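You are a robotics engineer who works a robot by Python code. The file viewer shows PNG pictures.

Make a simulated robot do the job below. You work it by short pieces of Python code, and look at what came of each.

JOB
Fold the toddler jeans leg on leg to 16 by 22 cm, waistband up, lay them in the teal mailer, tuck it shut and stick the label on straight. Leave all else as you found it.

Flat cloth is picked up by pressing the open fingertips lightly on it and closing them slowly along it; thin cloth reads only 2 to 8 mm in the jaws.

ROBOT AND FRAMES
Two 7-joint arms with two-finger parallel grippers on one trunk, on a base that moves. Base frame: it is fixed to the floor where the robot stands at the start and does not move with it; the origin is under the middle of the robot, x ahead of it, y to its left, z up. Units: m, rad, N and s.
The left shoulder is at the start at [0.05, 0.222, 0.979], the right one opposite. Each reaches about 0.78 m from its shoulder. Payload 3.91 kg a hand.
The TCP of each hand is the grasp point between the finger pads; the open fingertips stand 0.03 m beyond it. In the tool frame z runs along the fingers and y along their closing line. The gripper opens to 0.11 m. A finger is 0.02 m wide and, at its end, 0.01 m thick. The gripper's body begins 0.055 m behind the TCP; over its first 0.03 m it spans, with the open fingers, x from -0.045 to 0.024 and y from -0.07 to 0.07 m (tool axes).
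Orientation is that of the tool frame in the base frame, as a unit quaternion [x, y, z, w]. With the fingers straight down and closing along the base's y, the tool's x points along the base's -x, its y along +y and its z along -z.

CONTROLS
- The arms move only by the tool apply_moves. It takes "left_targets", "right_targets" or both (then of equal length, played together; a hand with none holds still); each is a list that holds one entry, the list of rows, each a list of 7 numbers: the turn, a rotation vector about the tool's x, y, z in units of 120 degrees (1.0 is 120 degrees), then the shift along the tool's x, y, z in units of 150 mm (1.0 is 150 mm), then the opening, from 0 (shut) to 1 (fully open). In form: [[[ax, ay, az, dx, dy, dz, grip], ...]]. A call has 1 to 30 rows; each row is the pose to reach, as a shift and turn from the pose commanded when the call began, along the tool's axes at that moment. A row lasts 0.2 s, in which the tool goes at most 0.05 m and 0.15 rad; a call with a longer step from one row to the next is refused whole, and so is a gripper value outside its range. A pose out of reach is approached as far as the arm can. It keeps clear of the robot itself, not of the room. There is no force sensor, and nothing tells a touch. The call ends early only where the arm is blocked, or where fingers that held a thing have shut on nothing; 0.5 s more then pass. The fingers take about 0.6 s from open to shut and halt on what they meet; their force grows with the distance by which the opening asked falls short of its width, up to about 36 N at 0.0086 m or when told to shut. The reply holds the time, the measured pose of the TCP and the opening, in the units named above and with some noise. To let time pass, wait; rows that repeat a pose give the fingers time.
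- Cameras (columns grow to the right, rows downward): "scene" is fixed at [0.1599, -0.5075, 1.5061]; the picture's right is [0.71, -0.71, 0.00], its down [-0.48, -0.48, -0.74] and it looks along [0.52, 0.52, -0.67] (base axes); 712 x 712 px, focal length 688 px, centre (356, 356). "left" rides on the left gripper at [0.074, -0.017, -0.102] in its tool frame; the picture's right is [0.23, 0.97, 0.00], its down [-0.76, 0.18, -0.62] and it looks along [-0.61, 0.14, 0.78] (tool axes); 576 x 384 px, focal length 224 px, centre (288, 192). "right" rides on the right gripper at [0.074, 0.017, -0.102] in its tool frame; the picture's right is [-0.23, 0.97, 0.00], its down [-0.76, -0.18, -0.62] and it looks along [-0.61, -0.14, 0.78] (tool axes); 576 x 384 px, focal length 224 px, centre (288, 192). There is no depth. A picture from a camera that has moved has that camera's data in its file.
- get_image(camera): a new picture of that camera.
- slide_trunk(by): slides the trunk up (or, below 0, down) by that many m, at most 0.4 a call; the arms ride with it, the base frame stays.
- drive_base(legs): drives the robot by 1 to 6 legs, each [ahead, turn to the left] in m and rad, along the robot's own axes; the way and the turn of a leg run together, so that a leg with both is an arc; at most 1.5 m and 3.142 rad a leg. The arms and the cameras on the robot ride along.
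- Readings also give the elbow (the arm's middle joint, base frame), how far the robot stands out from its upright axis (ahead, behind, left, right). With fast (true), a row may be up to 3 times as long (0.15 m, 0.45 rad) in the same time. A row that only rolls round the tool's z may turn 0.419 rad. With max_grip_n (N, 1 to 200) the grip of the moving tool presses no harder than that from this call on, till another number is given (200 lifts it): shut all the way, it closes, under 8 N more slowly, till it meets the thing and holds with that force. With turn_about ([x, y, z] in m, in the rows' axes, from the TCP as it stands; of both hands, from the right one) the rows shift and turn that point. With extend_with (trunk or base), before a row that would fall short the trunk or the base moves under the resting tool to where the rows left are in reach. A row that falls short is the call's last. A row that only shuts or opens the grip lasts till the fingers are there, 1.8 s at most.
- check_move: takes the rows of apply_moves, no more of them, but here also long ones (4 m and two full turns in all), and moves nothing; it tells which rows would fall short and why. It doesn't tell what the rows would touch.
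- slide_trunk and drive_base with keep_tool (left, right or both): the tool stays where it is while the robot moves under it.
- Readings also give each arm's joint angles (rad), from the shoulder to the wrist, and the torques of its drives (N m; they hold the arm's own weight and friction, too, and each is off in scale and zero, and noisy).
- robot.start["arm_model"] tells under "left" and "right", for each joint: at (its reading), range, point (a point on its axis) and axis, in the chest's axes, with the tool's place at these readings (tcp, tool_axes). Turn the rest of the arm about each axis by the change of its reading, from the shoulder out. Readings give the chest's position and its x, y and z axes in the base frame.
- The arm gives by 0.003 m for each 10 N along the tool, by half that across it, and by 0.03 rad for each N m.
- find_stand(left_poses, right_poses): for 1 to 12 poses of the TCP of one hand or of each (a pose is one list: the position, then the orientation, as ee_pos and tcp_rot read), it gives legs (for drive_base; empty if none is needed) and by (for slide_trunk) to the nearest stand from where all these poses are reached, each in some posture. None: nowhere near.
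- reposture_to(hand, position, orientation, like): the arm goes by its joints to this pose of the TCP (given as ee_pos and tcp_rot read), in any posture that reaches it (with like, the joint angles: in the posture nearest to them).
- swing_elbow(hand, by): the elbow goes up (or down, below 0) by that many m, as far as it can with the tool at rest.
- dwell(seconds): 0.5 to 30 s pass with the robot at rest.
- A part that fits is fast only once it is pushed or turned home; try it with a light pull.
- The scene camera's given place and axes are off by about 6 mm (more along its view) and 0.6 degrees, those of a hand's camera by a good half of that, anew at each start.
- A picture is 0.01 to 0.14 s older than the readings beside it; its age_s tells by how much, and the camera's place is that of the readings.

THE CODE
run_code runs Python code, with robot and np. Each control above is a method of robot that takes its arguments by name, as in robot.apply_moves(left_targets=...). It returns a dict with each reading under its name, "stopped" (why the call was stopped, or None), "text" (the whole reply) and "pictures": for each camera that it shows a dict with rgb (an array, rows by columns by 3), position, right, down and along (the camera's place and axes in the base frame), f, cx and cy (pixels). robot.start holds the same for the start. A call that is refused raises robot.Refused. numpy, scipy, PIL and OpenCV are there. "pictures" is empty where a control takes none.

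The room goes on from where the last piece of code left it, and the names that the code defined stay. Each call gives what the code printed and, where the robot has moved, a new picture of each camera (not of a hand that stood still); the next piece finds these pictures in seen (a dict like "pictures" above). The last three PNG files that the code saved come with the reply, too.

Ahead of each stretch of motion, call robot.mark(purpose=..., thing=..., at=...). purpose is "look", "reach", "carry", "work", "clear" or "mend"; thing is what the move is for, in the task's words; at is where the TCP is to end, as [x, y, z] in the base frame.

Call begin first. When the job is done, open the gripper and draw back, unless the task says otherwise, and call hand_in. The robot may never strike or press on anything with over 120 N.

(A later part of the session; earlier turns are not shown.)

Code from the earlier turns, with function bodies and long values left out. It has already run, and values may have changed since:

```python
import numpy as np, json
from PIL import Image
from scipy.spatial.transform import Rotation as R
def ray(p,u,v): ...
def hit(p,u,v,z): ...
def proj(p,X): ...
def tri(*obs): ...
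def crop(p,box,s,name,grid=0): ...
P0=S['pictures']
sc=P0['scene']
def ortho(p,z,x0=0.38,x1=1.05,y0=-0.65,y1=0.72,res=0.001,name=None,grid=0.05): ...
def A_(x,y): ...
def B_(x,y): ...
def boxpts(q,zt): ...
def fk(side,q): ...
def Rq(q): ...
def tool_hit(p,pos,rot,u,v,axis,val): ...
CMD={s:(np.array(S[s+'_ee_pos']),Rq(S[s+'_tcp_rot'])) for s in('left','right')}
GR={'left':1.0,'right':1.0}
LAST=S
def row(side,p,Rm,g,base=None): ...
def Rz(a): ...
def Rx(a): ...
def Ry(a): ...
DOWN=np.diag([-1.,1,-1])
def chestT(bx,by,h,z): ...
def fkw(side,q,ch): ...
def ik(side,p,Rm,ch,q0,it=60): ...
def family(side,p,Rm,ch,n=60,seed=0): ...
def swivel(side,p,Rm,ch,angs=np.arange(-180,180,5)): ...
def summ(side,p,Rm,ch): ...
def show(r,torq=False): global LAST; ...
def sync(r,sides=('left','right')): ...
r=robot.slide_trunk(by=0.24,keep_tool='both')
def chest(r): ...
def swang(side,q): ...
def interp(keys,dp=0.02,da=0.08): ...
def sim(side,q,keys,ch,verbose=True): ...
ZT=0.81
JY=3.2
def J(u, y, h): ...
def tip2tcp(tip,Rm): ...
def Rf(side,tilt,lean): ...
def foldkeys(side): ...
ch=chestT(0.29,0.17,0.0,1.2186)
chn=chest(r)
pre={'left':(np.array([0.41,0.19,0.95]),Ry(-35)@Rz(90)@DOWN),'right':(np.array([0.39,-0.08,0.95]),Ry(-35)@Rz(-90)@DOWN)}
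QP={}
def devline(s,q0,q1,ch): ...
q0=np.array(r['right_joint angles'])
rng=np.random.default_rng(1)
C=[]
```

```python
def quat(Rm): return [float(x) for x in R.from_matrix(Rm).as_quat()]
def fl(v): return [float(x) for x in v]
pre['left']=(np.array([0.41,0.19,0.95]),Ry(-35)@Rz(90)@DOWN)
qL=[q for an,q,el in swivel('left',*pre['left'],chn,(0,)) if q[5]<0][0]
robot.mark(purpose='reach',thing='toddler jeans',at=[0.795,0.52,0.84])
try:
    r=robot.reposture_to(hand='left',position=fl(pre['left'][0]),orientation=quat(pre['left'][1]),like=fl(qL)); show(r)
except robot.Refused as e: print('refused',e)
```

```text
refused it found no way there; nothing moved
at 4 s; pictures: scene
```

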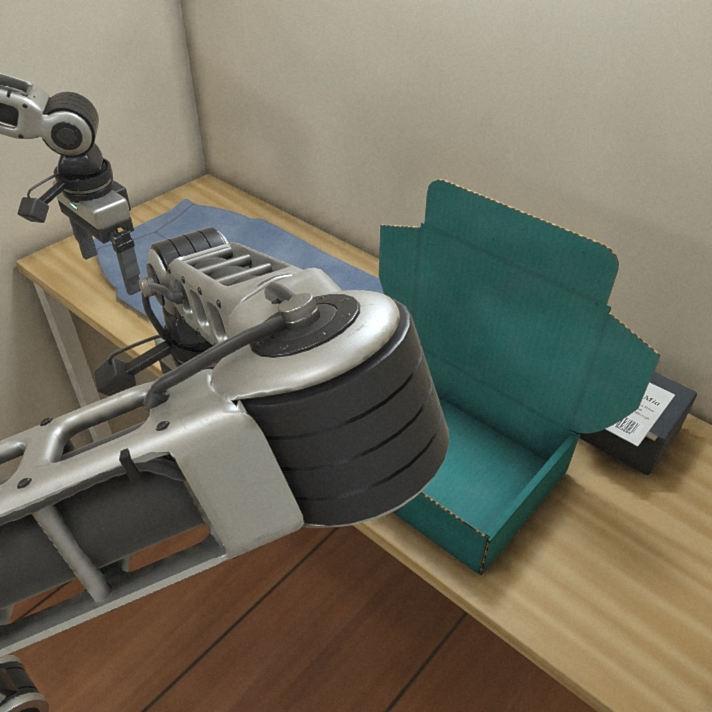

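```python
for s,p in (('left',[0.41,0.19,0.95]),('right',[0.40,-0.09,0.95])):
  for tilt in (25,35):
    for yaw in (0,30,60,90):
        Rm=Ry(-tilt)@Rz(yaw)@DOWN
        rr=[(int(a),q) for a,q,e in swivel(s,p,Rm,chn,np.arange(-10,150,10)) if q[5]<0]
        print(s,tilt,yaw,[a for a,q in rr],[q.round(2) for a,q in rr if a==120])
q0=np.array(r['right_joint angles'])
q1=[q for a,q,e in swivel('right',[0.40,-0.09,0.95],Ry(-25)@Rz(60)@DOWN,chn,[120]) if q[5]<0][0]
for t in np.linspace(0,1,9):
    p,Rt,pts,_=fkw('right',q0+(q1-q0)*t,chn); print('%.2f'%t,p.round(3),'z',Rt[:,2].round(2),'elb',pts[3].round(3))
```

```text
left 25 0 [-10, 0, 10, 20, 30, 40, 50, 60, 70, 80, 90, 100, 110, 120, 130, 130] [array([ 1.91,  0.79, -2.35,  2.22,  0.92, -0.98,  1.66])]
left 25 30 [-10, 0, 10, 20, 30, 40, 50, 60, 70, 80, 90, 100, 110, 120, 130, 130] [array([ 1.91,  0.79, -2.35,  2.22,  0.92, -0.98,  2.19])]
left 25 60 [-10, 0, 10, 20, 30, 40, 50, 60, 70, 80, 90, 100, 110, 120, 130, 130] [array([ 1.91,  0.79, -2.35,  2.22,  0.92, -0.98,  2.71])]
left 25 90 [-10, 0, 10, 20, 30, 40, 50, 60, 70, 80, 90, 130, 130] []
left 35 0 [-10, 0, 10, 20, 30, 40, 50, 60, 70, 80, 90, 100, 110, 120] [array([ 1.85,  0.81, -2.37,  2.3 ,  0.6 , -1.07,  1.86])]
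left 35 30 [-10, 0, 10, 20, 30, 40, 50, 60, 70, 80, 90, 100, 110, 120] [array([ 1.85,  0.81, -2.37,  2.3 ,  0.6 , -1.07,  2.38])]
left 35 60 [-10, 0, 10, 20, 30, 40, 50, 60, 70, 80, 90, 100, 110, 120] [array([ 1.85,  0.81, -2.37,  2.3 ,  0.6 , -1.07,  2.91])]
left 35 90 [-10, 0, 10, 20, 30, 40, 50, 60, 70, 80, 120] [array([ 1.85,  0.81, -2.37,  2.3 ,  0.6 , -1.07, -2.85])]
right 25 0 [-10, 0, 10, 20, 30, 40, 50, 60, 70, 80, 90, 100, 110, 120, 130, 140] [array([ 1.74,  0.49, -2.11,  2.14,  0.97, -1.18,  1.84])]
right 25 30 [-10, 0, 10, 20, 30, 40, 50, 60, 70, 80, 90, 100, 110, 120, 130, 140] [array([ 1.74,  0.49, -2.11,  2.14,  0.97, -1.18,  1.32])]
right 25 60 [-10, 0, 10, 20, 30, 40, 50, 60, 70, 80, 90, 100, 110, 120, 130, 140] [array([ 1.74,  0.49, -2.11,  2.14,  0.97, -1.18,  0.8 ])]
right 25 90 [-10, 0, 10, 20, 30, 40, 50, 60, 70, 80, 90, 100, 110, 120, 130, 140] [array([ 1.74,  0.49, -2.11,  2.14,  0.97, -1.18,  0.27])]
right 35 0 [-10, 0, 10, 20, 30, 40, 50, 60, 70, 80, 90, 100, 110, 120, 130, 140] [array([ 1.66,  0.49, -2.1 ,  2.22,  0.7 , -1.32,  1.97])]
right 35 30 [-10, 0, 10, 20, 30, 40, 50, 60, 70, 80, 90, 100, 110, 120, 130, 140] [array([ 1.66,  0.49, -2.1 ,  2.22,  0.7 , -1.32,  1.45])]
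right 35 60 [-10, 0, 10, 20, 30, 40, 50, 60, 70, 80, 90, 100, 110, 120, 130, 140] [array([ 1.66,  0.49, -2.1 ,  2.22,  0.7 , -1.32,  0.93])]
right 35 90 [-10, 0, 10, 20, 30, 40, 50, 60, 70, 80, 90, 100, 110, 120, 130, 140] [array([ 1.66,  0.49, -2.1 ,  2.22,  0.7 , -1.32,  0.4 ])]
0.00 [ 0.39  -0.104  1.003] z [ 0.  0. -1.] elb [ 0.303 -0.36   1.295]
0.12 [ 0.347 -0.037  1.008] z [-0.18  0.34 -0.92] elb [ 0.305 -0.359  1.29 ]
0.25 [0.329 0.021 1.033] z [-0.24  0.63 -0.74] elb [ 0.308 -0.357  1.285]
0.38 [0.339 0.06  1.061] z [-0.14  0.83 -0.54] elb [ 0.31  -0.355  1.28 ]
0.50 [0.372 0.076 1.074] z [ 0.08  0.9  -0.42] elb [ 0.312 -0.354  1.275]
0.62 [0.411 0.065 1.063] z [ 0.33  0.84 -0.44] elb [ 0.314 -0.352  1.27 ]
0.75 [0.436 0.03  1.029] z [ 0.51  0.64 -0.57] elb [ 0.315 -0.35   1.265]
0.88 [ 0.434 -0.025  0.985] z [ 0.55  0.35 -0.76] elb [ 0.317 -0.349  1.259]
1.00 [ 0.4  -0.09  0.95] z [ 0.42 -0.   -0.91] elb [ 0.319 -0.347  1.254]
at 4 s; pictures: none, as the robot has not moved
```

```python
sync(r)
q0=np.array(r['right_joint angles'])
pre['right']=(np.array([0.39,-0.08,0.95]),Ry(-30)@Rz(90)@DOWN)
pre['left']=(np.array([0.41,0.20,0.95]),Ry(-30)@Rz(55)@DOWN)
q1=[q for a,q,e in swivel('right',*pre['right'],chn,[120]) if q[5]<0][0]
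N=24
pathR=[fkw('right',q0+(q1-q0)*t,chn)[:2] for t in np.linspace(0,1,N+1)]
def blend(a,b,t):
    return (np.array(a[0])*(1-t)+np.array(b[0])*t, a[1]@R.from_rotvec(R.from_matrix(a[1].T@b[1]).as_rotvec()*t).as_matrix())
pathL=[blend(CMD['left'],pre['left'],t**2) for t in np.linspace(0,1,N+1)]
def steps(path): return max(np.linalg.norm(b[0]-a[0]) for a,b in zip(path,path[1:])),max(R.from_matrix(a[1].T@b[1]).magnitude() for a,b in zip(path,path[1:]))
print(steps(pathR),steps(pathL))
qe,_=sim('right',q0,pathR,chn)
qe,_=sim('left',r['left_joint angles'],[pathL[0],pathL[-1]],chn)
print(robot.check_move(left_targets=[[row('left',*k,0.8) for k in pathL[1:]]],right_targets=[[row('right',*k,0.8) for k in pathR[1:]]])['text'])
```

```text
(np.float64(0.029248620971129183), 0.21136730234258577) (np.float64(0.0100778680791972), 0.08848998554116937)
    [ 0.374 -0.08   1.001] q [ 1.86  0.55 -2.    1.97 -1.34  1.13 -1.72] sw 112 elb [ 0.305 -0.363  1.284] ely -0.363 -0.361 
    [ 0.359 -0.057  1.002] q [ 1.81  0.56 -1.97  1.98 -1.28  1.05 -1.62] sw 110 elb [ 0.306 -0.365  1.274] ely -0.365 -0.363 
    [ 0.346 -0.034  1.006] q [ 1.77  0.57 -1.93  1.99 -1.21  0.97 -1.5 ] sw 109 elb [ 0.307 -0.367  1.264] ely -0.367 -0.365 
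    [ 0.335 -0.012  1.012] q [ 1.74  0.57 -1.91  2.   -1.16  0.89 -1.38] sw 107 elb [ 0.308 -0.368  1.256] ely -0.368 -0.367 
    [0.328 0.008 1.021] q [ 1.71  0.58 -1.89  2.01 -1.1   0.8  -1.26] sw 106 elb [ 0.308 -0.368  1.248] ely -0.368 -0.368 
    [0.324 0.026 1.03 ] q [ 1.68  0.58 -1.87  2.02 -1.06  0.7  -1.13] sw 105 elb [ 0.309 -0.369  1.242] ely -0.369 -0.369 
    [0.323 0.042 1.04 ] q [ 1.67  0.58 -1.87  2.03 -1.02  0.59 -0.98] sw 105 elb [ 0.309 -0.368  1.238] ely -0.369 -0.368 
    [0.326 0.056 1.049] q [ 1.67  0.57 -1.88  2.04 -0.98  0.48 -0.84] sw 106 elb [ 0.31  -0.367  1.237] ely -0.368 -0.367 
    [0.331 0.067 1.058] q [ 1.68  0.56 -1.9   2.05 -0.95  0.36 -0.68] sw 107 elb [ 0.311 -0.365  1.24 ] ely -0.367 -0.365 
    [0.339 0.076 1.064] q [ 1.71  0.55 -1.95  2.06 -0.91  0.22 -0.52] sw 110 elb [ 0.312 -0.361  1.248] ely -0.365 -0.361 
    [0.349 0.081 1.069] q [ 1.76  0.52 -2.02  2.07 -0.84  0.08 -0.38] sw 114 elb [ 0.314 -0.355  1.261] ely -0.360 -0.355 
    [0.361 0.084 1.071] q [ 1.82  0.49 -2.09  2.08 -0.73 -0.06 -0.26] sw 119 elb [ 0.315 -0.346  1.275] ely -0.353 -0.346 
    [0.373 0.084 1.07 ] q [ 1.86  0.46 -2.15  2.09 -0.6  -0.18 -0.17] sw 122 elb [ 0.316 -0.339  1.286] ely -0.345 -0.339 
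    [0.385 0.081 1.067] q [ 1.89  0.43 -2.19  2.1  -0.46 -0.29 -0.09] sw 125 elb [ 0.317 -0.332  1.293] ely -0.338 -0.332 
    [0.397 0.075 1.06 ] q [ 1.9   0.41 -2.22  2.11 -0.32 -0.38 -0.02] sw 128 elb [ 0.318 -0.326  1.298] ely -0.331 -0.326 
    [0.407 0.066 1.051] q [ 1.92  0.39 -2.24  2.12 -0.18 -0.47  0.05] sw 130 elb [ 0.319 -0.321  1.302] ely -0.325 -0.321 
    [0.415 0.055 1.04 ] q [ 1.92  0.37 -2.26  2.13 -0.04 -0.55  0.12] sw 131 elb [ 0.32  -0.317  1.304] ely -0.320 -0.317 
    [0.421 0.041 1.027] q [ 1.93  0.36 -2.28  2.14  0.1  -0.63  0.18] sw 132 elb [ 0.321 -0.313  1.305] ely -0.316 -0.313 
    [0.424 0.025 1.013] q [ 1.93  0.35 -2.29  2.15  0.24 -0.7   0.25] sw 133 elb [ 0.322 -0.31   1.305] ely -0.312 -0.310 
    [0.424 0.006 0.998] q [ 1.92  0.34 -2.29  2.16  0.38 -0.78  0.31] sw 134 elb [ 0.323 -0.307  1.305] ely -0.309 -0.307 
    [ 0.42  -0.014  0.984] q [ 1.92  0.33 -2.3   2.17  0.51 -0.85  0.37] sw 135 elb [ 0.324 -0.305  1.303] ely -0.307 -0.305 
    [ 0.413 -0.035  0.971] q [ 1.91  0.33 -2.3   2.18  0.64 -0.93  0.43] sw 135 elb [ 0.325 -0.304  1.302] ely -0.305 -0.304 
    [ 0.403 -0.057  0.959] q [ 1.9   0.32 -2.3   2.19  0.77 -1.01  0.49] sw 136 elb [ 0.326 -0.302  1.3  ] ely -0.303 -0.302 
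    [ 0.39 -0.08  0.95] q [ 1.9   0.32 -2.3   2.2   0.89 -1.1   0.56] sw 136 elb [ 0.327 -0.301  1.298] ely -0.302 -0.301 
    [0.41 0.2  0.95] q [ 1.76  0.91 -2.21  2.26  0.75 -1.08  2.6 ] sw 111 elb [0.243 0.448 1.244] ely 0.434 0.457 
right hand would fall short: row 16, 17, 18, 19 (row 16: joint 5, 7 at its end (1 is at the shoulder); short by 0.002 m and 0.559 rad; another posture of the arm reaches the last pose; with extend_with the robot looks for a place from which the rows are in reach)
at 4 s; pictures: scene
```

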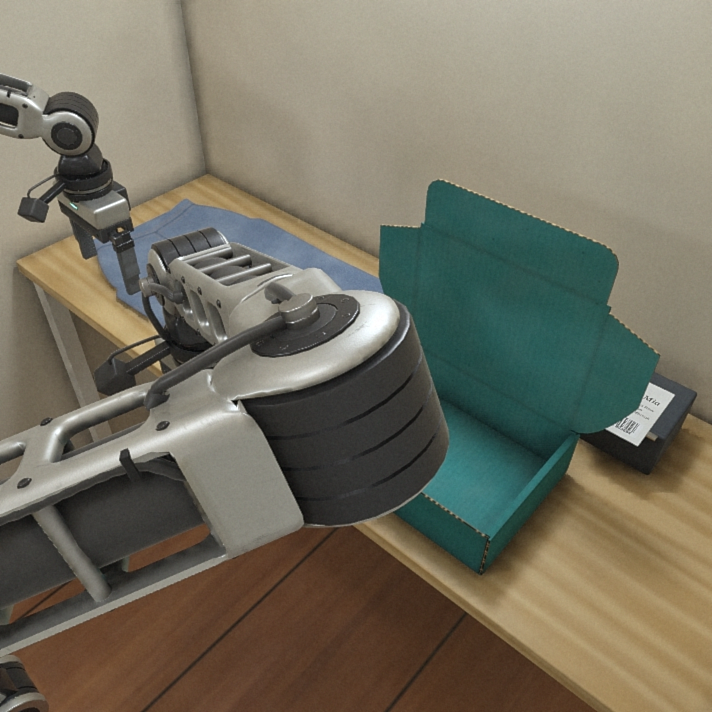

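```python
best=[]
for y in (-0.08,-0.05):
 for z in (0.95,1.0):
  for tilt in (20,35):
   for lean in (0,20):
    Rm=Ry(-tilt)@Rx(lean)@Rz(90)@DOWN
    for a,q,e in swivel('right',[0.39,y,z],Rm,chn,[80,100,120,140]):
        if q[5]<0:
            d,P=devline('right',q0,q,chn); best.append((round(d,3),y,z,tilt,lean,a,q.round(2)))
for b in sorted(best,key=lambda a:a[0])[:25]: print(b)
```

```text
(np.float64(0.133), -0.05, 1.0, 35, 20, 140, array([ 2.11,  0.37, -2.43,  2.32,  0.54, -0.76,  0.81]))
(np.float64(0.135), -0.05, 1.0, 20, 20, 140, array([ 2.19,  0.36, -2.44,  2.19,  1.11, -0.47,  0.4 ]))
(np.float64(0.136), -0.08, 1.0, 35, 20, 140, array([ 2.16,  0.45, -2.52,  2.36,  0.47, -0.7 ,  0.81]))
(np.float64(0.14), -0.05, 0.95, 35, 20, 140, array([ 1.91,  0.37, -2.44,  2.25,  0.38, -0.83,  0.84]))
(np.float64(0.141), -0.08, 1.0, 20, 20, 140, array([ 2.24,  0.44, -2.53,  2.23,  1.1 , -0.42,  0.35]))
(np.float64(0.142), -0.08, 0.95, 35, 20, 140, array([ 1.96,  0.45, -2.53,  2.29,  0.3 , -0.78,  0.86]))
(np.float64(0.142), -0.05, 0.95, 20, 20, 140, array([ 2.01,  0.36, -2.45,  2.14,  0.86, -0.52,  0.55]))
(np.float64(0.144), -0.08, 0.95, 20, 20, 140, array([ 2.05,  0.43, -2.53,  2.18,  0.81, -0.47,  0.53]))
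(np.float64(0.148), -0.05, 1.0, 35, 20, 120, array([ 1.85,  0.58, -2.15,  2.32,  0.65, -0.94,  0.45]))
(np.float64(0.151), -0.05, 1.0, 20, 20, 120, array([ 1.94,  0.57, -2.16,  2.19,  1.15, -0.75,  0.17]))
(np.float64(0.152), -0.08, 1.0, 35, 20, 120, array([ 1.9 ,  0.68, -2.23,  2.36,  0.62, -0.88,  0.42]))
(np.float64(0.157), -0.08, 0.95, 35, 20, 120, array([ 1.71,  0.67, -2.23,  2.29,  0.44, -0.9 ,  0.45]))
(np.float64(0.157), -0.05, 0.95, 35, 20, 120, array([ 1.65,  0.58, -2.16,  2.25,  0.47, -0.97,  0.46]))
(np.float64(0.158), -0.08, 1.0, 20, 20, 120, array([ 1.99,  0.66, -2.23,  2.23,  1.17, -0.71,  0.1 ]))
(np.float64(0.161), -0.08, 0.95, 20, 20, 120, array([ 1.81,  0.66, -2.23,  2.18,  0.96, -0.71,  0.17]))
(np.float64(0.163), -0.05, 0.95, 20, 20, 120, array([ 1.76,  0.56, -2.16,  2.14,  0.96, -0.76,  0.23]))
(np.float64(0.171), -0.05, 1.0, 20, 0, 140, array([ 2.16,  0.19, -2.3 ,  2.1 ,  1.43, -0.87,  0.3 ]))
(np.float64(0.172), -0.05, 1.0, 35, 20, 100, array([ 1.48,  0.7 , -1.78,  2.32,  0.67, -1.14,  0.16]))
(np.float64(0.176), -0.05, 1.0, 20, 20, 100, array([ 1.59,  0.69, -1.78,  2.19,  1.11, -1.04,  0.  ]))
(np.float64(0.176), -0.05, 1.0, 35, 0, 140, array([ 2.07,  0.19, -2.26,  2.23,  1.  , -1.11,  0.64]))
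(np.float64(0.178), -0.08, 1.0, 35, 20, 100, array([ 1.51,  0.82, -1.82,  2.36,  0.68, -1.08,  0.1 ]))
(np.float64(0.181), -0.08, 0.95, 35, 20, 100, array([ 1.32,  0.81, -1.82,  2.29,  0.5 , -1.04,  0.1 ]))
(np.float64(0.181), -0.08, 1.0, 20, 0, 140, array([ 2.19,  0.27, -2.36,  2.16,  1.39, -0.84,  0.28]))
(np.float64(0.181), -0.05, 0.95, 20, 0, 140, array([ 1.97,  0.19, -2.31,  2.06,  1.23, -0.91,  0.39]))
(np.float64(0.183), -0.05, 0.95, 35, 20, 100, array([ 1.3 ,  0.7 , -1.78,  2.25,  0.5 , -1.12,  0.14]))
at 4 s; pictures: none, as the robot has not moved
```

```python
def path_of(side,keys,dp=0.04,da=0.13):
    return interp([CMD[side]]+list(keys),dp,da)
def run(L=None,Rr=None,gl=None,gr=None,verbose=True,**kw):
    """L, Rr: lists of (pos,R) rows; g: scalar or list (opening 0..1)"""
    n=max(len(L or []),len(Rr or [])); a={}; data={}
    for s,P,g in(('left',L,gl),('right',Rr,gr)):
        if P is None: continue
        P=list(P)+[P[-1]]*(n-len(P))
        g=GR[s] if g is None else g
        G=[g]*n if np.isscalar(g) else list(g)+[g[-1]]*(n-len(g))
        data[s]=(P,G)
    for i0 in range(0,n,30):
        a={s+'_targets':[[row(s,*k,float(g)) for k,g in zip(P[i0:i0+30],G[i0:i0+30])]] for s,(P,G) in data.items()}
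        r=robot.apply_moves(**a,**kw)
        for s,(P,G) in data.items():
            j=min(n,i0+30)-1; CMD[s]=(np.array(P[j][0],float),P[j][1]); GR[s]=G[j]
        if r['stopped'] or 'short' in r['text']:
            print('!!',r['text']); sync(r,data.keys()); break
    global LAST; LAST=r
    if verbose: show(r)
    return r
robot.mark(purpose='reach',thing='toddler jeans',at=[0.795,0.52,0.84])
P=path_of('left',[pre['left']],0.03,0.12)
r=run(L=P,gl=np.linspace(1,0.5,len(P)))
print(r['pictures'].keys())
PA=r['pictures']
r=robot.swing_elbow(hand='left',by=-0.33); show(r); print(swang('left',r['left_joint angles'])); print(r['text'][:300])
```

```text
t 6.6 stopped None base [-0.0036, 0.0015, 0.001] chest [0.0001, -0.0, 1.2181] out [0.46, 0.29, 0.52, 0.43]
  left [0.4103, 0.1992, 0.9503] [-0.446, 0.856, -0.121, 0.231] gap 0.055 elb [0.236, 0.455, 1.223] q [1.648, 0.956, -2.077, 2.264, 0.742, -1.141, 2.529] 
  right [0.3901, -0.1043, 1.0035] [0.0, 1.0, 0.0, 0.0] gap 0.11 elb [0.303, -0.36, 1.295] q [1.901, 0.541, -2.04, 1.955, -1.407, 1.199, -1.826] 
dict_keys([])
t 9.4 stopped None base [-0.0036, 0.0015, 0.001] chest [-0.0001, -0.0003, 1.219] out [0.46, 0.29, 0.38, 0.43]
  left [0.4101, 0.2003, 0.9502] [-0.445, 0.857, -0.122, 0.228] gap 0.055 elb [0.114, 0.319, 0.944] q [0.161, 0.349, -0.274, 2.262, 0.225, -1.801, 1.4] 
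  right [0.39, -0.1046, 1.0034] [0.0, 1.0, 0.001, 0.0] gap 0.11 elb [0.303, -0.36, 1.296] q [1.901, 0.539, -2.044, 1.955, -1.407, 1.194, -1.826] 
24.9098364405333
time_s: 9.4
left_ee_pos: [0.4101, 0.2003, 0.9502]
left_tcp_rot: [-0.445, 0.857, -0.122, 0.228]
left_finger_gap: 0.055
left_joint angles: [0.161, 0.349, -0.274, 2.262, 0.225, -1.801, 1.4]
left_joint torques: [6.14, 2.46, 2.17, 3.72, -0.33, 0.34, 0.0]
left_elbow: [0.114, 0.319, 0.944]
left hand out of
at 9 s; pictures: scene, left
```

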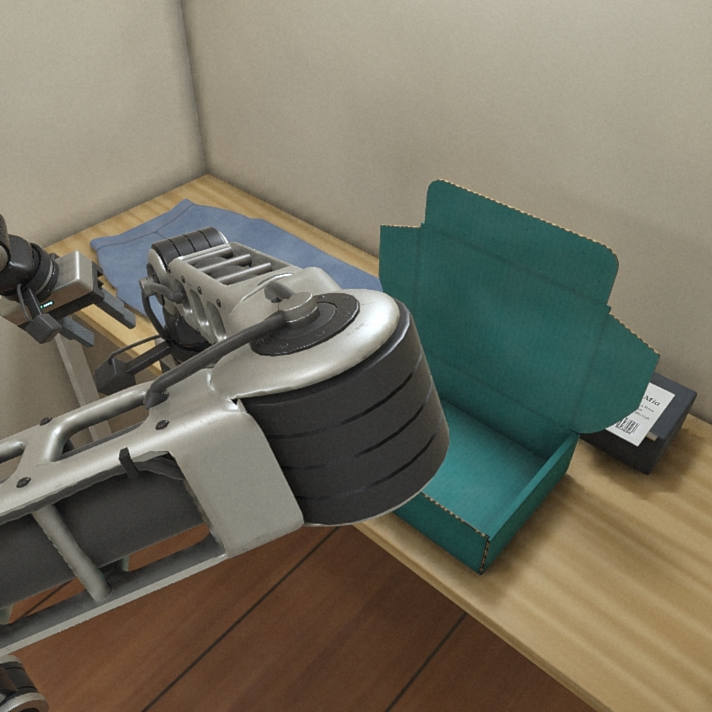

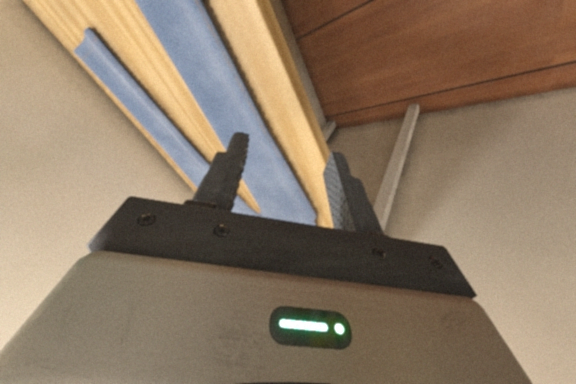

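```python
print(r['text'])
PICS=[]
def keep(tag,p,r=None):
    PICS.append((tag,p)); return p
keep('L0',P0['left']); keep('R0',P0['right']); keep('S0',sc); keep('L1',seen['left']); keep('S1',seen['scene'])
pre['right']=(np.array([0.39,-0.07,0.96]),Ry(-35)@Rx(10)@Rz(75)@DOWN)
q0=np.array(r['right_joint angles'])
q1=[q for a,q,e in swivel('right',*pre['right'],chn,[125]) if q[5]<0][0]
d,Pp=devline('right',q0,q1,chn); print(d,Pp[:,1].max(),q1)
```

```text
time_s: 9.4
left_ee_pos: [0.4101, 0.2003, 0.9502]
left_tcp_rot: [-0.445, 0.857, -0.122, 0.228]
left_finger_gap: 0.055
left_joint angles: [0.161, 0.349, -0.274, 2.262, 0.225, -1.801, 1.4]
left_joint torques: [6.14, 2.46, 2.17, 3.72, -0.33, 0.34, 0.0]
left_elbow: [0.114, 0.319, 0.944]
left hand out of reach, approached as far as the arm can: row 1
right_ee_pos: [0.39, -0.1046, 1.0034]
right_tcp_rot: [0.0, 1.0, 0.001, 0.0]
right_finger_gap: 0.11
right_joint angles: [1.901, 0.539, -2.044, 1.955, -1.407, 1.194, -1.826]
right_joint torques: [11.57, -0.65, 5.06, -0.37, 0.0, 0.03, 0.09]
right_elbow: [0.303, -0.36, 1.296]
trunk travel left (down, up): [-0.461, 0.021]
robot x, y, heading: [-0.0036, 0.0015, 0.001]
stands out: [0.46, 0.29, 0.38, 0.43]
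chest position: [-0.0001, -0.0003, 1.219]
chest axes: [[1.0, 0.0, 0.0001], [0.0, 1.0, 0.0003], [-0.0001, -0.0003, 1.0]]
0.1771621051240433 0.06978335078668246 [ 1.7682  0.495  -2.2026  2.2768  0.6273 -1.1127  0.7698]
at 9 s; pictures: none, as the robot has not moved
```

```python
robot.mark(purpose='reach',thing='toddler jeans',at=[0.84,0.085,0.84])
try:
    r=robot.reposture_to(hand='right',position=fl(pre['right'][0]),orientation=quat(pre['right'][1]),like=fl(q1)); show(r)
    CMD['right']=pre['right']
    if r['right_joint angles'][5]<0:
        r=robot.swing_elbow(hand='right',by=-0.33); show(r); print(swang('right',r['right_joint angles']))
except robot.Refused as e: print('refused',e)
```

```text
t 12.9 stopped None base [-0.0036, 0.0015, 0.001] chest [0.0, -0.0, 1.2199] out [0.46, 0.29, 0.38, 0.42]
  left [0.4101, 0.2002, 0.9501] [-0.445, 0.857, -0.121, 0.229] gap 0.055 elb [0.114, 0.319, 0.945] q [0.159, 0.351, -0.279, 2.26, 0.222, -1.798, 1.403] 
  right [0.3893, -0.0702, 0.9598] [-0.599, 0.738, -0.117, 0.287] gap 0.11 elb [0.315, -0.356, 1.2489] q [1.721, 0.52, -2.159, 2.276, 0.623, -1.143, 0.728] 
t 15.8 stopped None base [-0.0036, 0.0015, 0.001] chest [0.0001, -0.0001, 1.2195] out [0.46, 0.29, 0.38, 0.33]
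  left [0.4102, 0.2002, 0.9502] [-0.445, 0.857, -0.121, 0.229] gap 0.055 elb [0.114, 0.32, 0.945] q [0.161, 0.353, -0.279, 2.26, 0.222, -1.798, 1.405] 
  right [0.3899, -0.07, 0.9599] [-0.601, 0.737, -0.117, 0.287] gap 0.11 elb [0.124, -0.264, 0.934] q [0.199, 0.178, -0.607, 2.274, 0.049, -1.738, -0.684] 
26.880416391390657
at 16 s; pictures: scene, right
```

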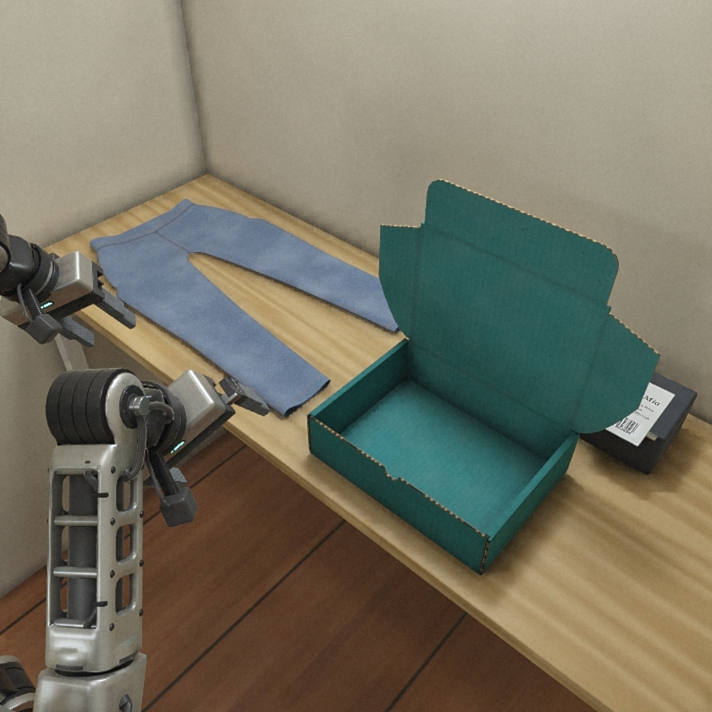

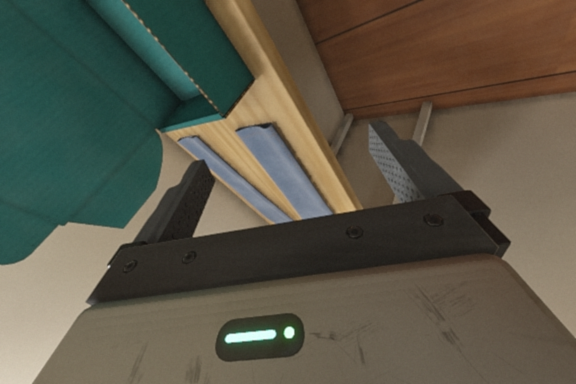

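```python
S2=keep('S2',seen['scene']); R2=keep('R2',seen['right']); rS2=r
crop(S2,(60,170,420,440),4,'a.png',20)
crop(R2,(140,60,380,240),6,'b.png',10)
L1=dict(PICS)['L1']
crop(L1,(40,0,360,240),4.5,'c.png',10)
```

```text
at 16 s; pictures: a.png, b.png, c.png
```

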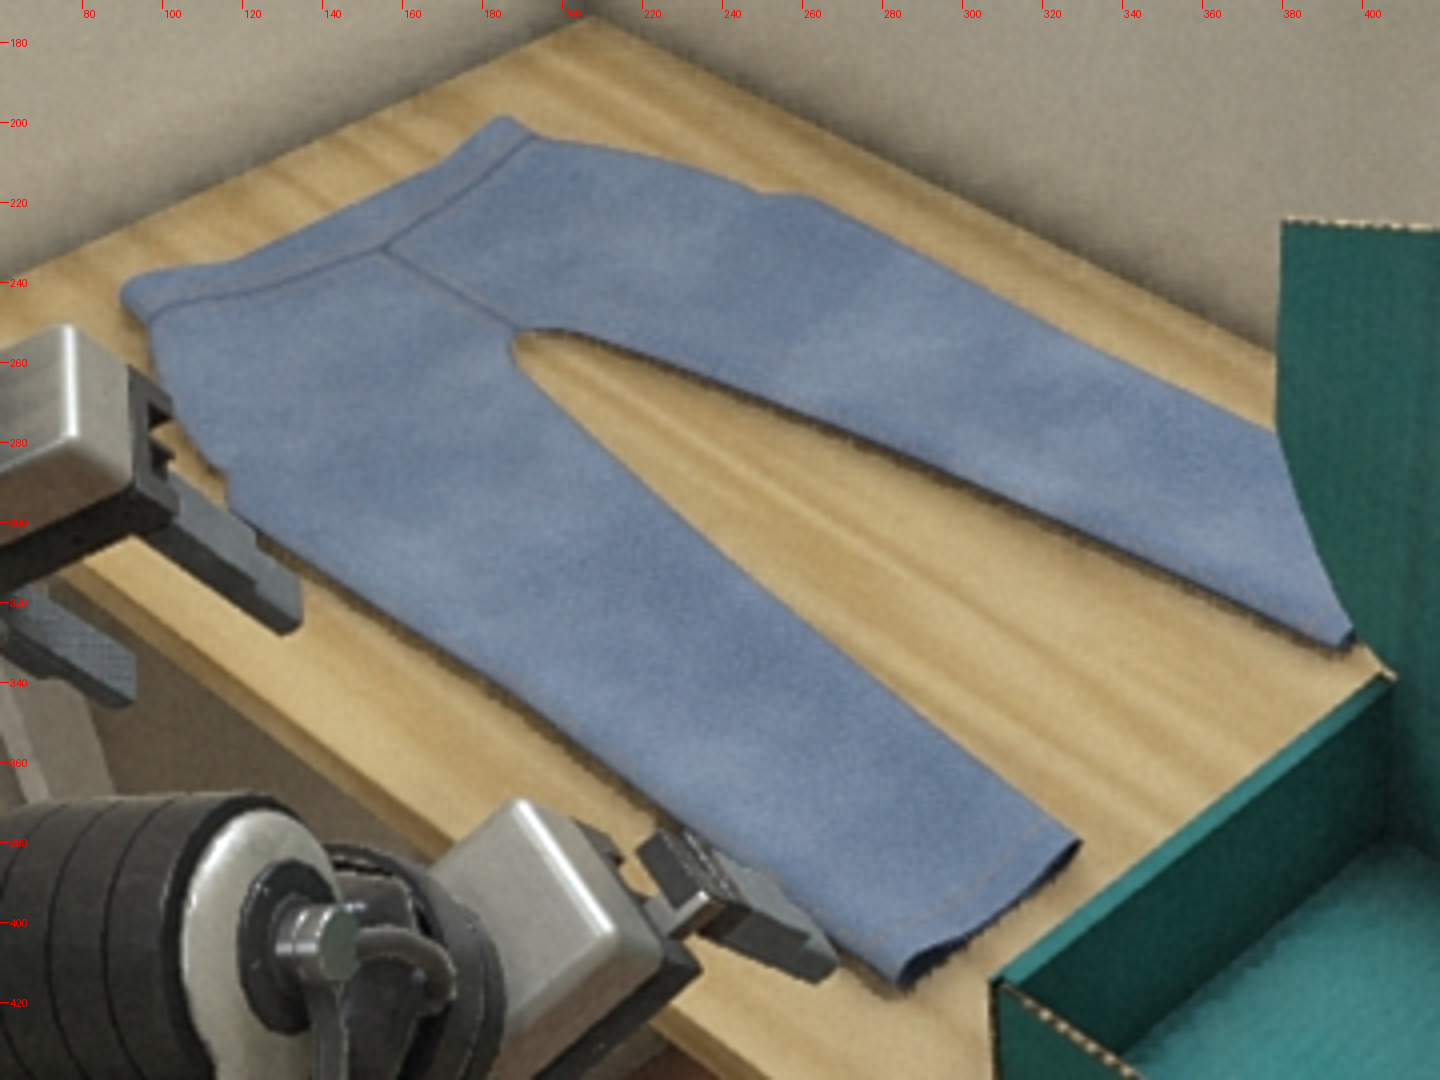

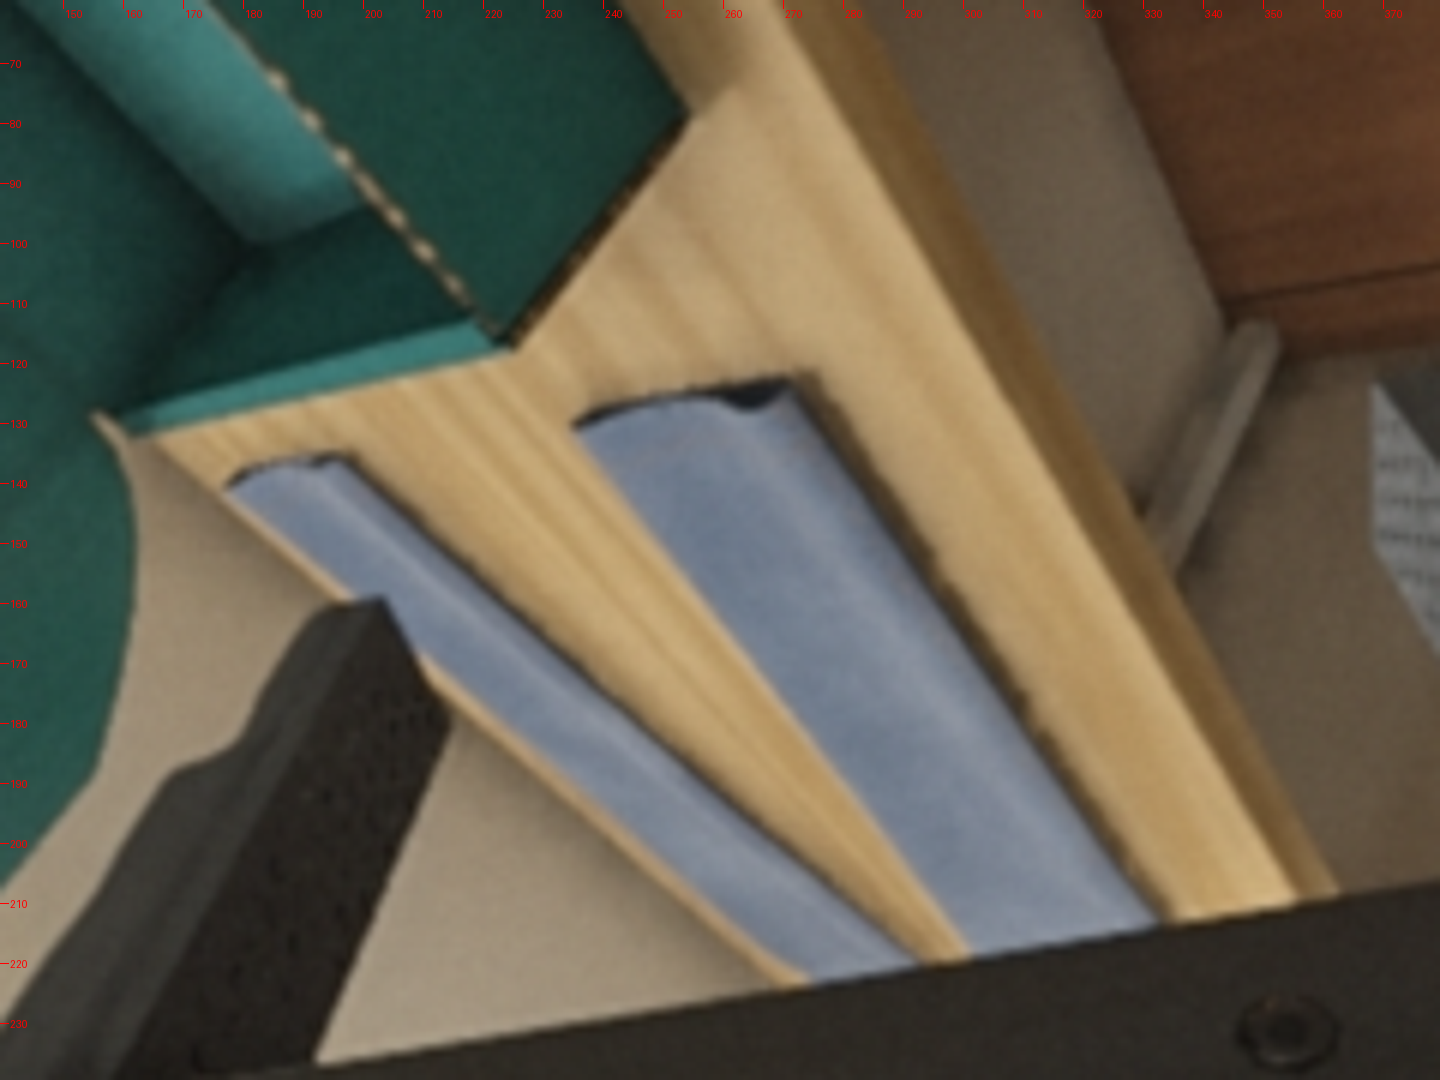

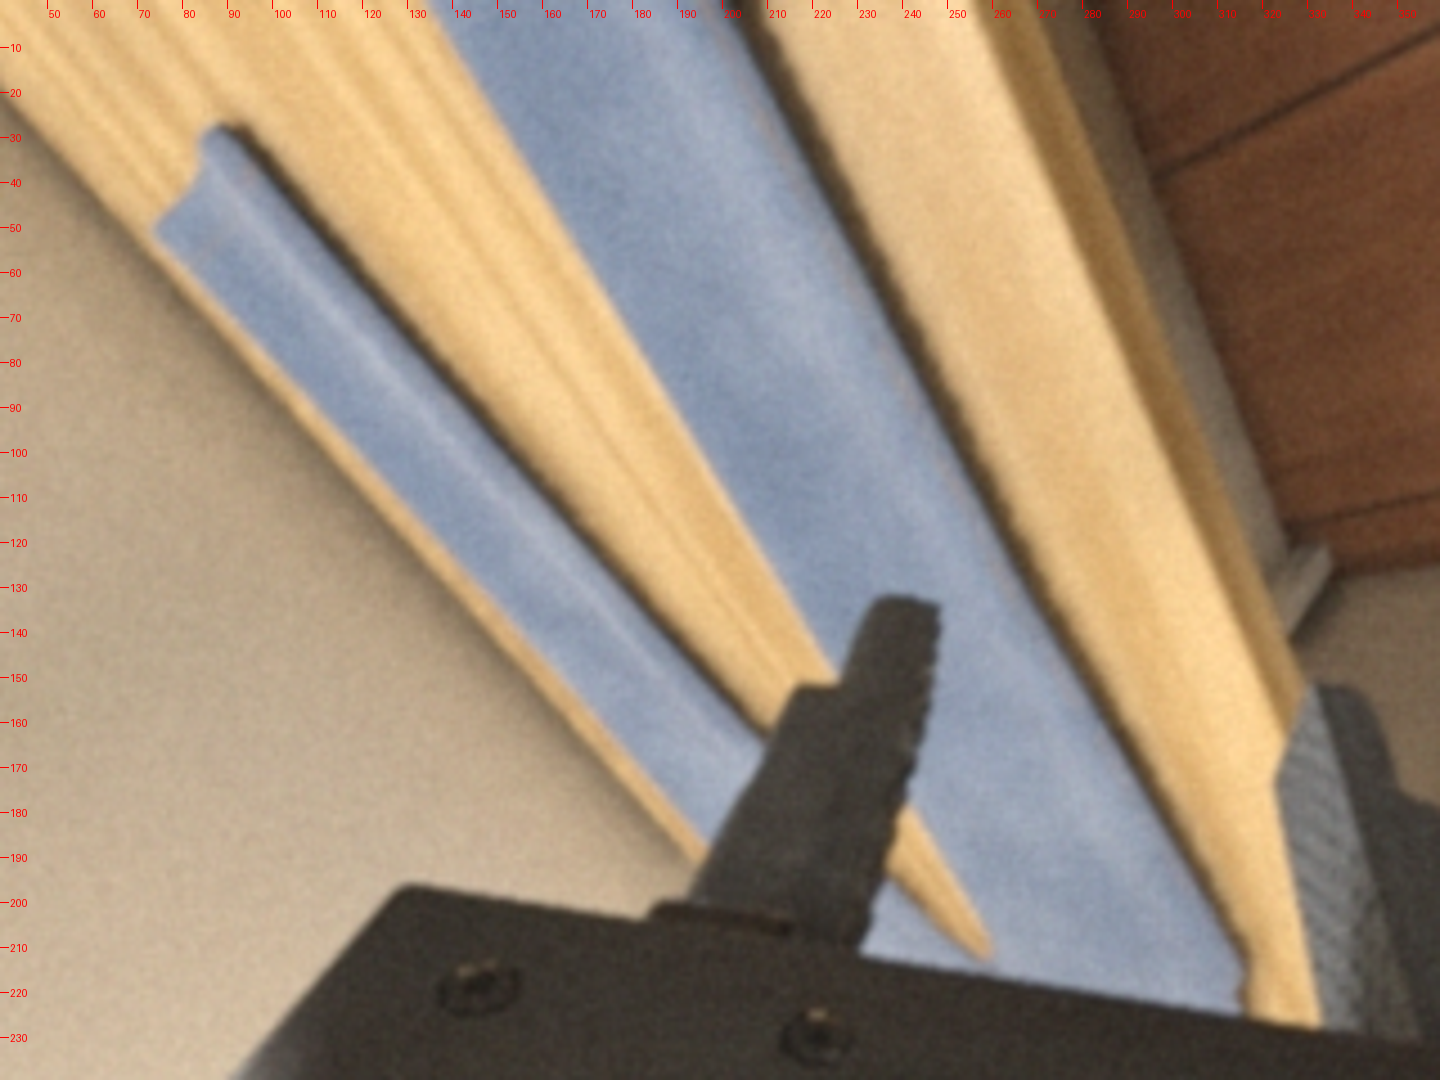

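```python
sync(LAST)
for y in (0.0,0.1):
  for x in (0.2,0.17,0.14,0.11,0.08):
    Rm=Ry(25)@Rz(0)@DOWN
    t=robot.check_move(left_targets=[[row('left',[0.30,0.2,0.86],DOWN,0),row('left',[0.25,y,0.81],Rm,0),row('left',[x,y,0.81],Rm,0)]])['text']
    print(y,x,t[:230])
```

```text
0.0 0.2 every row is in reach
0.0 0.17 every row is in reach
0.0 0.14 left hand would fall short: row 3 (row 3: the arm would meet the robot's body; short by 0.005 m and 0.0 rad; the last pose is in reach with the trunk moved by -0.15 m; with extend_with the robot looks for a place from which the ro
0.0 0.11 left hand would fall short: row 3 (row 3: the arm would meet the robot's body; short by 0.035 m and 0.0 rad; no clear posture reaches the last pose from here; it does with the base -0.1 m ahead and 0.0 to the left; with extend_wit
0.0 0.08 left hand would fall short: row 3 (row 3: the arm would meet the robot's body; short by 0.065 m and 0.0 rad; no clear posture reaches the last pose from here; it does with the base -0.1 m ahead and 0.0 to the left; with extend_wit
0.1 0.2 every row is in reach
0.1 0.17 every row is in reach
0.1 0.14 left hand would fall short: row 3 (row 3: the arm would meet the robot's body; short by 0.005 m and 0.0 rad; the last pose is in reach with the trunk moved by -0.15 m; with extend_with the robot looks for a place from which the ro
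0.1 0.11 left hand would fall short: row 3 (row 3: the arm would meet the robot's body; short by 0.035 m and 0.0 rad; no clear posture reaches the last pose from here; it does with the base -0.1 m ahead and 0.0 to the left; with extend_wit
0.1 0.08 left hand would fall short: row 3 (row 3: the arm would meet the robot's body; short by 0.065 m and 0.0 rad; no clear posture reaches the last pose from here; it does with the base -0.1 m ahead and 0.0 to the left; with extend_wit
at 16 s; pictures: scene
```

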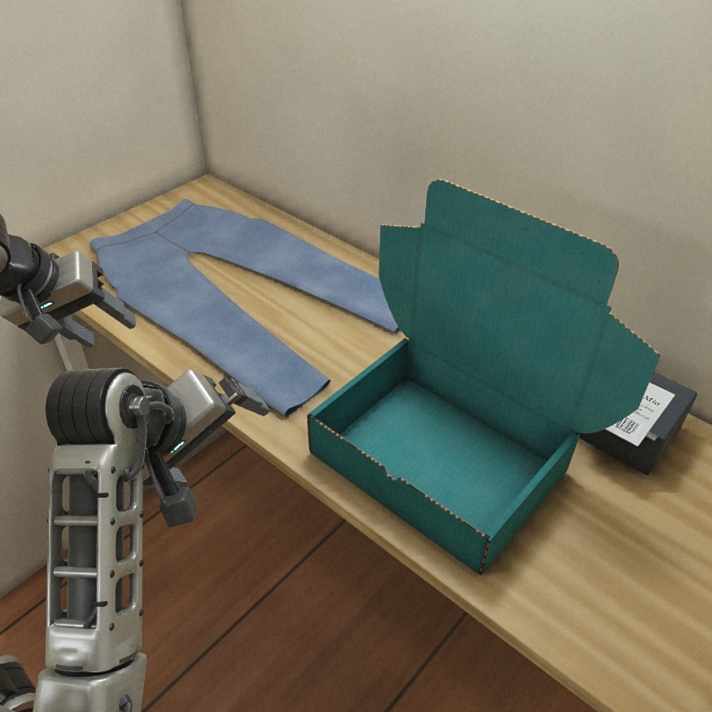

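```python
robot.mark(purpose='reach',thing='toddler jeans',at=[0.84,0.085,0.84])
r=robot.drive_base(legs=[[0.04,0.66],[0.198,0.0],[0.10,-0.66]]); show(r); print(r['chest axes']); sync(r); print(r['pictures'].keys())
```

```text
t 21.1 stopped None base [0.2882, 0.1666, -0.0] chest [0.2878, 0.1667, 1.2195] out [0.46, 0.29, 0.38, 0.33]
  left [0.6968, 0.3679, 0.95] [-0.446, 0.857, -0.121, 0.229] gap 0.055 elb [0.4, 0.487, 0.945] q [0.157, 0.351, -0.278, 2.264, 0.223, -1.798, 1.403] 
  right [0.6781, 0.0971, 0.9601] [-0.601, 0.737, -0.116, 0.287] gap 0.11 elb [0.413, -0.097, 0.934] q [0.201, 0.18, -0.607, 2.274, 0.051, -1.737, -0.681] 
[[1.0, 0.0019, -0.0001], [-0.0019, 1.0, 0.0001], [0.0001, -0.0001, 1.0]]
dict_keys([])
at 21 s; pictures: scene, right, left
```

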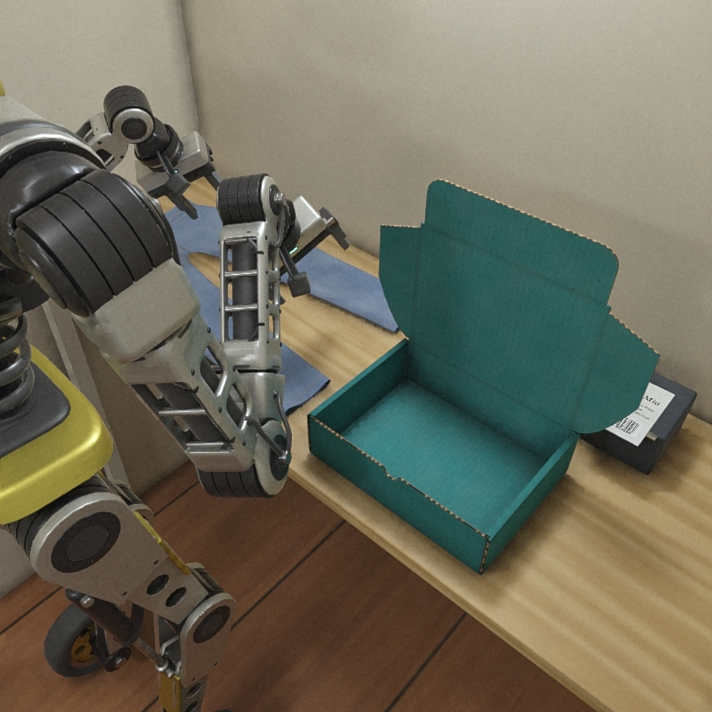

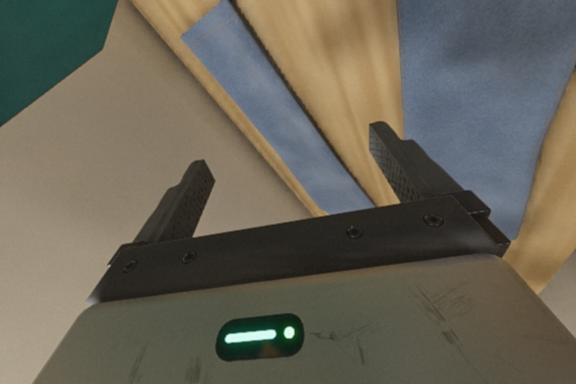

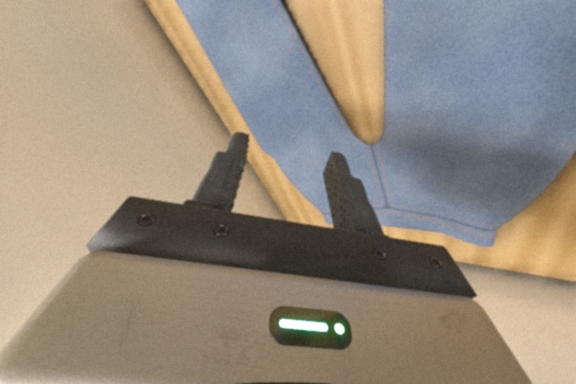

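```python
S3=keep('S3',seen['scene']); R3=keep('R3',seen['right']); L3=keep('L3',seen['left']); rS3=r
from scipy.ndimage import map_coordinates, gaussian_filter
def edgepts(p,a,b,n=12,w=4,sign=0,ch=None):
    im=p['rgb'].astype(float); g=im@np.array([.5,.4,.1]) if ch is None else im@np.array(ch)
    g=gaussian_filter(g,0.7)
    a=np.array(a,float);b=np.array(b,float);t=(b-a)/np.linalg.norm(b-a);nn=np.array([-t[1],t[0]]); out=[]
    ss=np.arange(-w,w+.01,0.1)
    for k in np.linspace(0,1,n):
        c=a+(b-a)*k; prof=0
        for o in (-2,-1,0,1,2):
            P=c+o*t+ss[:,None]*nn; prof=prof+map_coordinates(g,[P[:,1]-.5,P[:,0]-.5],order=3,prefilter=False)
        d=np.gradient(prof); d=np.abs(d) if sign==0 else d*sign
        out.append(c+ss[np.argmax(d)]*nn)
    return np.array(out)
V=dict(PICS)
WOOD=[1,0,-1]
LINES=[('L0','front',(10,45),(180,69)),('L0','front',(220,75),(520,133)),('L0','left',(538,146),(452,240)),('L0','back',(12,265),(65,268)),
('R0','front',(70,221),(160,194)),('R0','front',(222,181),(362,147)),('R0','front',(405,137),(570,95)),('R0','back',(520,267),(570,259)),
('L1','front',(257,3),(324,160)),('L1','back',(45,27),(190,188)),
('R2','front',(270,62),(354,207)),('R2','back',(168,135),(195,158)),('R2','back',(217,179),(266,221)),
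('R3','back',(134,4),(310,212)),('L3','back',(148,5),(222,122)),('L3','back',(255,172),(284,216)),('L3','left',(470,271),(570,281)),
('S2','back',(215,177),(372,255)),('S2','left',(60,241),(200,177)),('S0','left',(22,259),(60,241)),('S2','front',(330,496),(590,703)),('S0','front',(22,266),(130,350)),('S2','back',(694,420),(709,427))]
from PIL import ImageDraw
EP=[]
for v,l,a,b in LINES:
    e=edgepts(V[v],a,b,n=8,w=4 if v[0]!='S' else 3,ch=None if l=='front' else WOOD); EP.append((v,l,e))
tiles=[]
for v in ('L0','R0','L1','R2','R3','L3'):
    im=Image.fromarray(V[v]['rgb'][:300]).resize((864,450),Image.BICUBIC); d=ImageDraw.Draw(im)
    for vv,l,e in EP:
        if vv==v:
            for x,y in e*1.5: d.ellipse([x-1.5,y-1.5,x+1.5,y+1.5],fill='red')
    tiles.append(np.array(im))
Image.fromarray(np.vstack([np.hstack(tiles[i:i+2]) for i in(0,2,4)])).save('a.png')
im=Image.fromarray(V['S2']['rgb']).resize((1424,1424),Image.BICUBIC); d=ImageDraw.Draw(im)
for vv,l,e in EP:
    if vv[0]=='S':
        for x,y in e*2: d.ellipse([x-1.5,y-1.5,x+1.5,y+1.5],fill='red')
im.save('b.png')
```

```text
at 21 s; pictures: a.png, b.png
```

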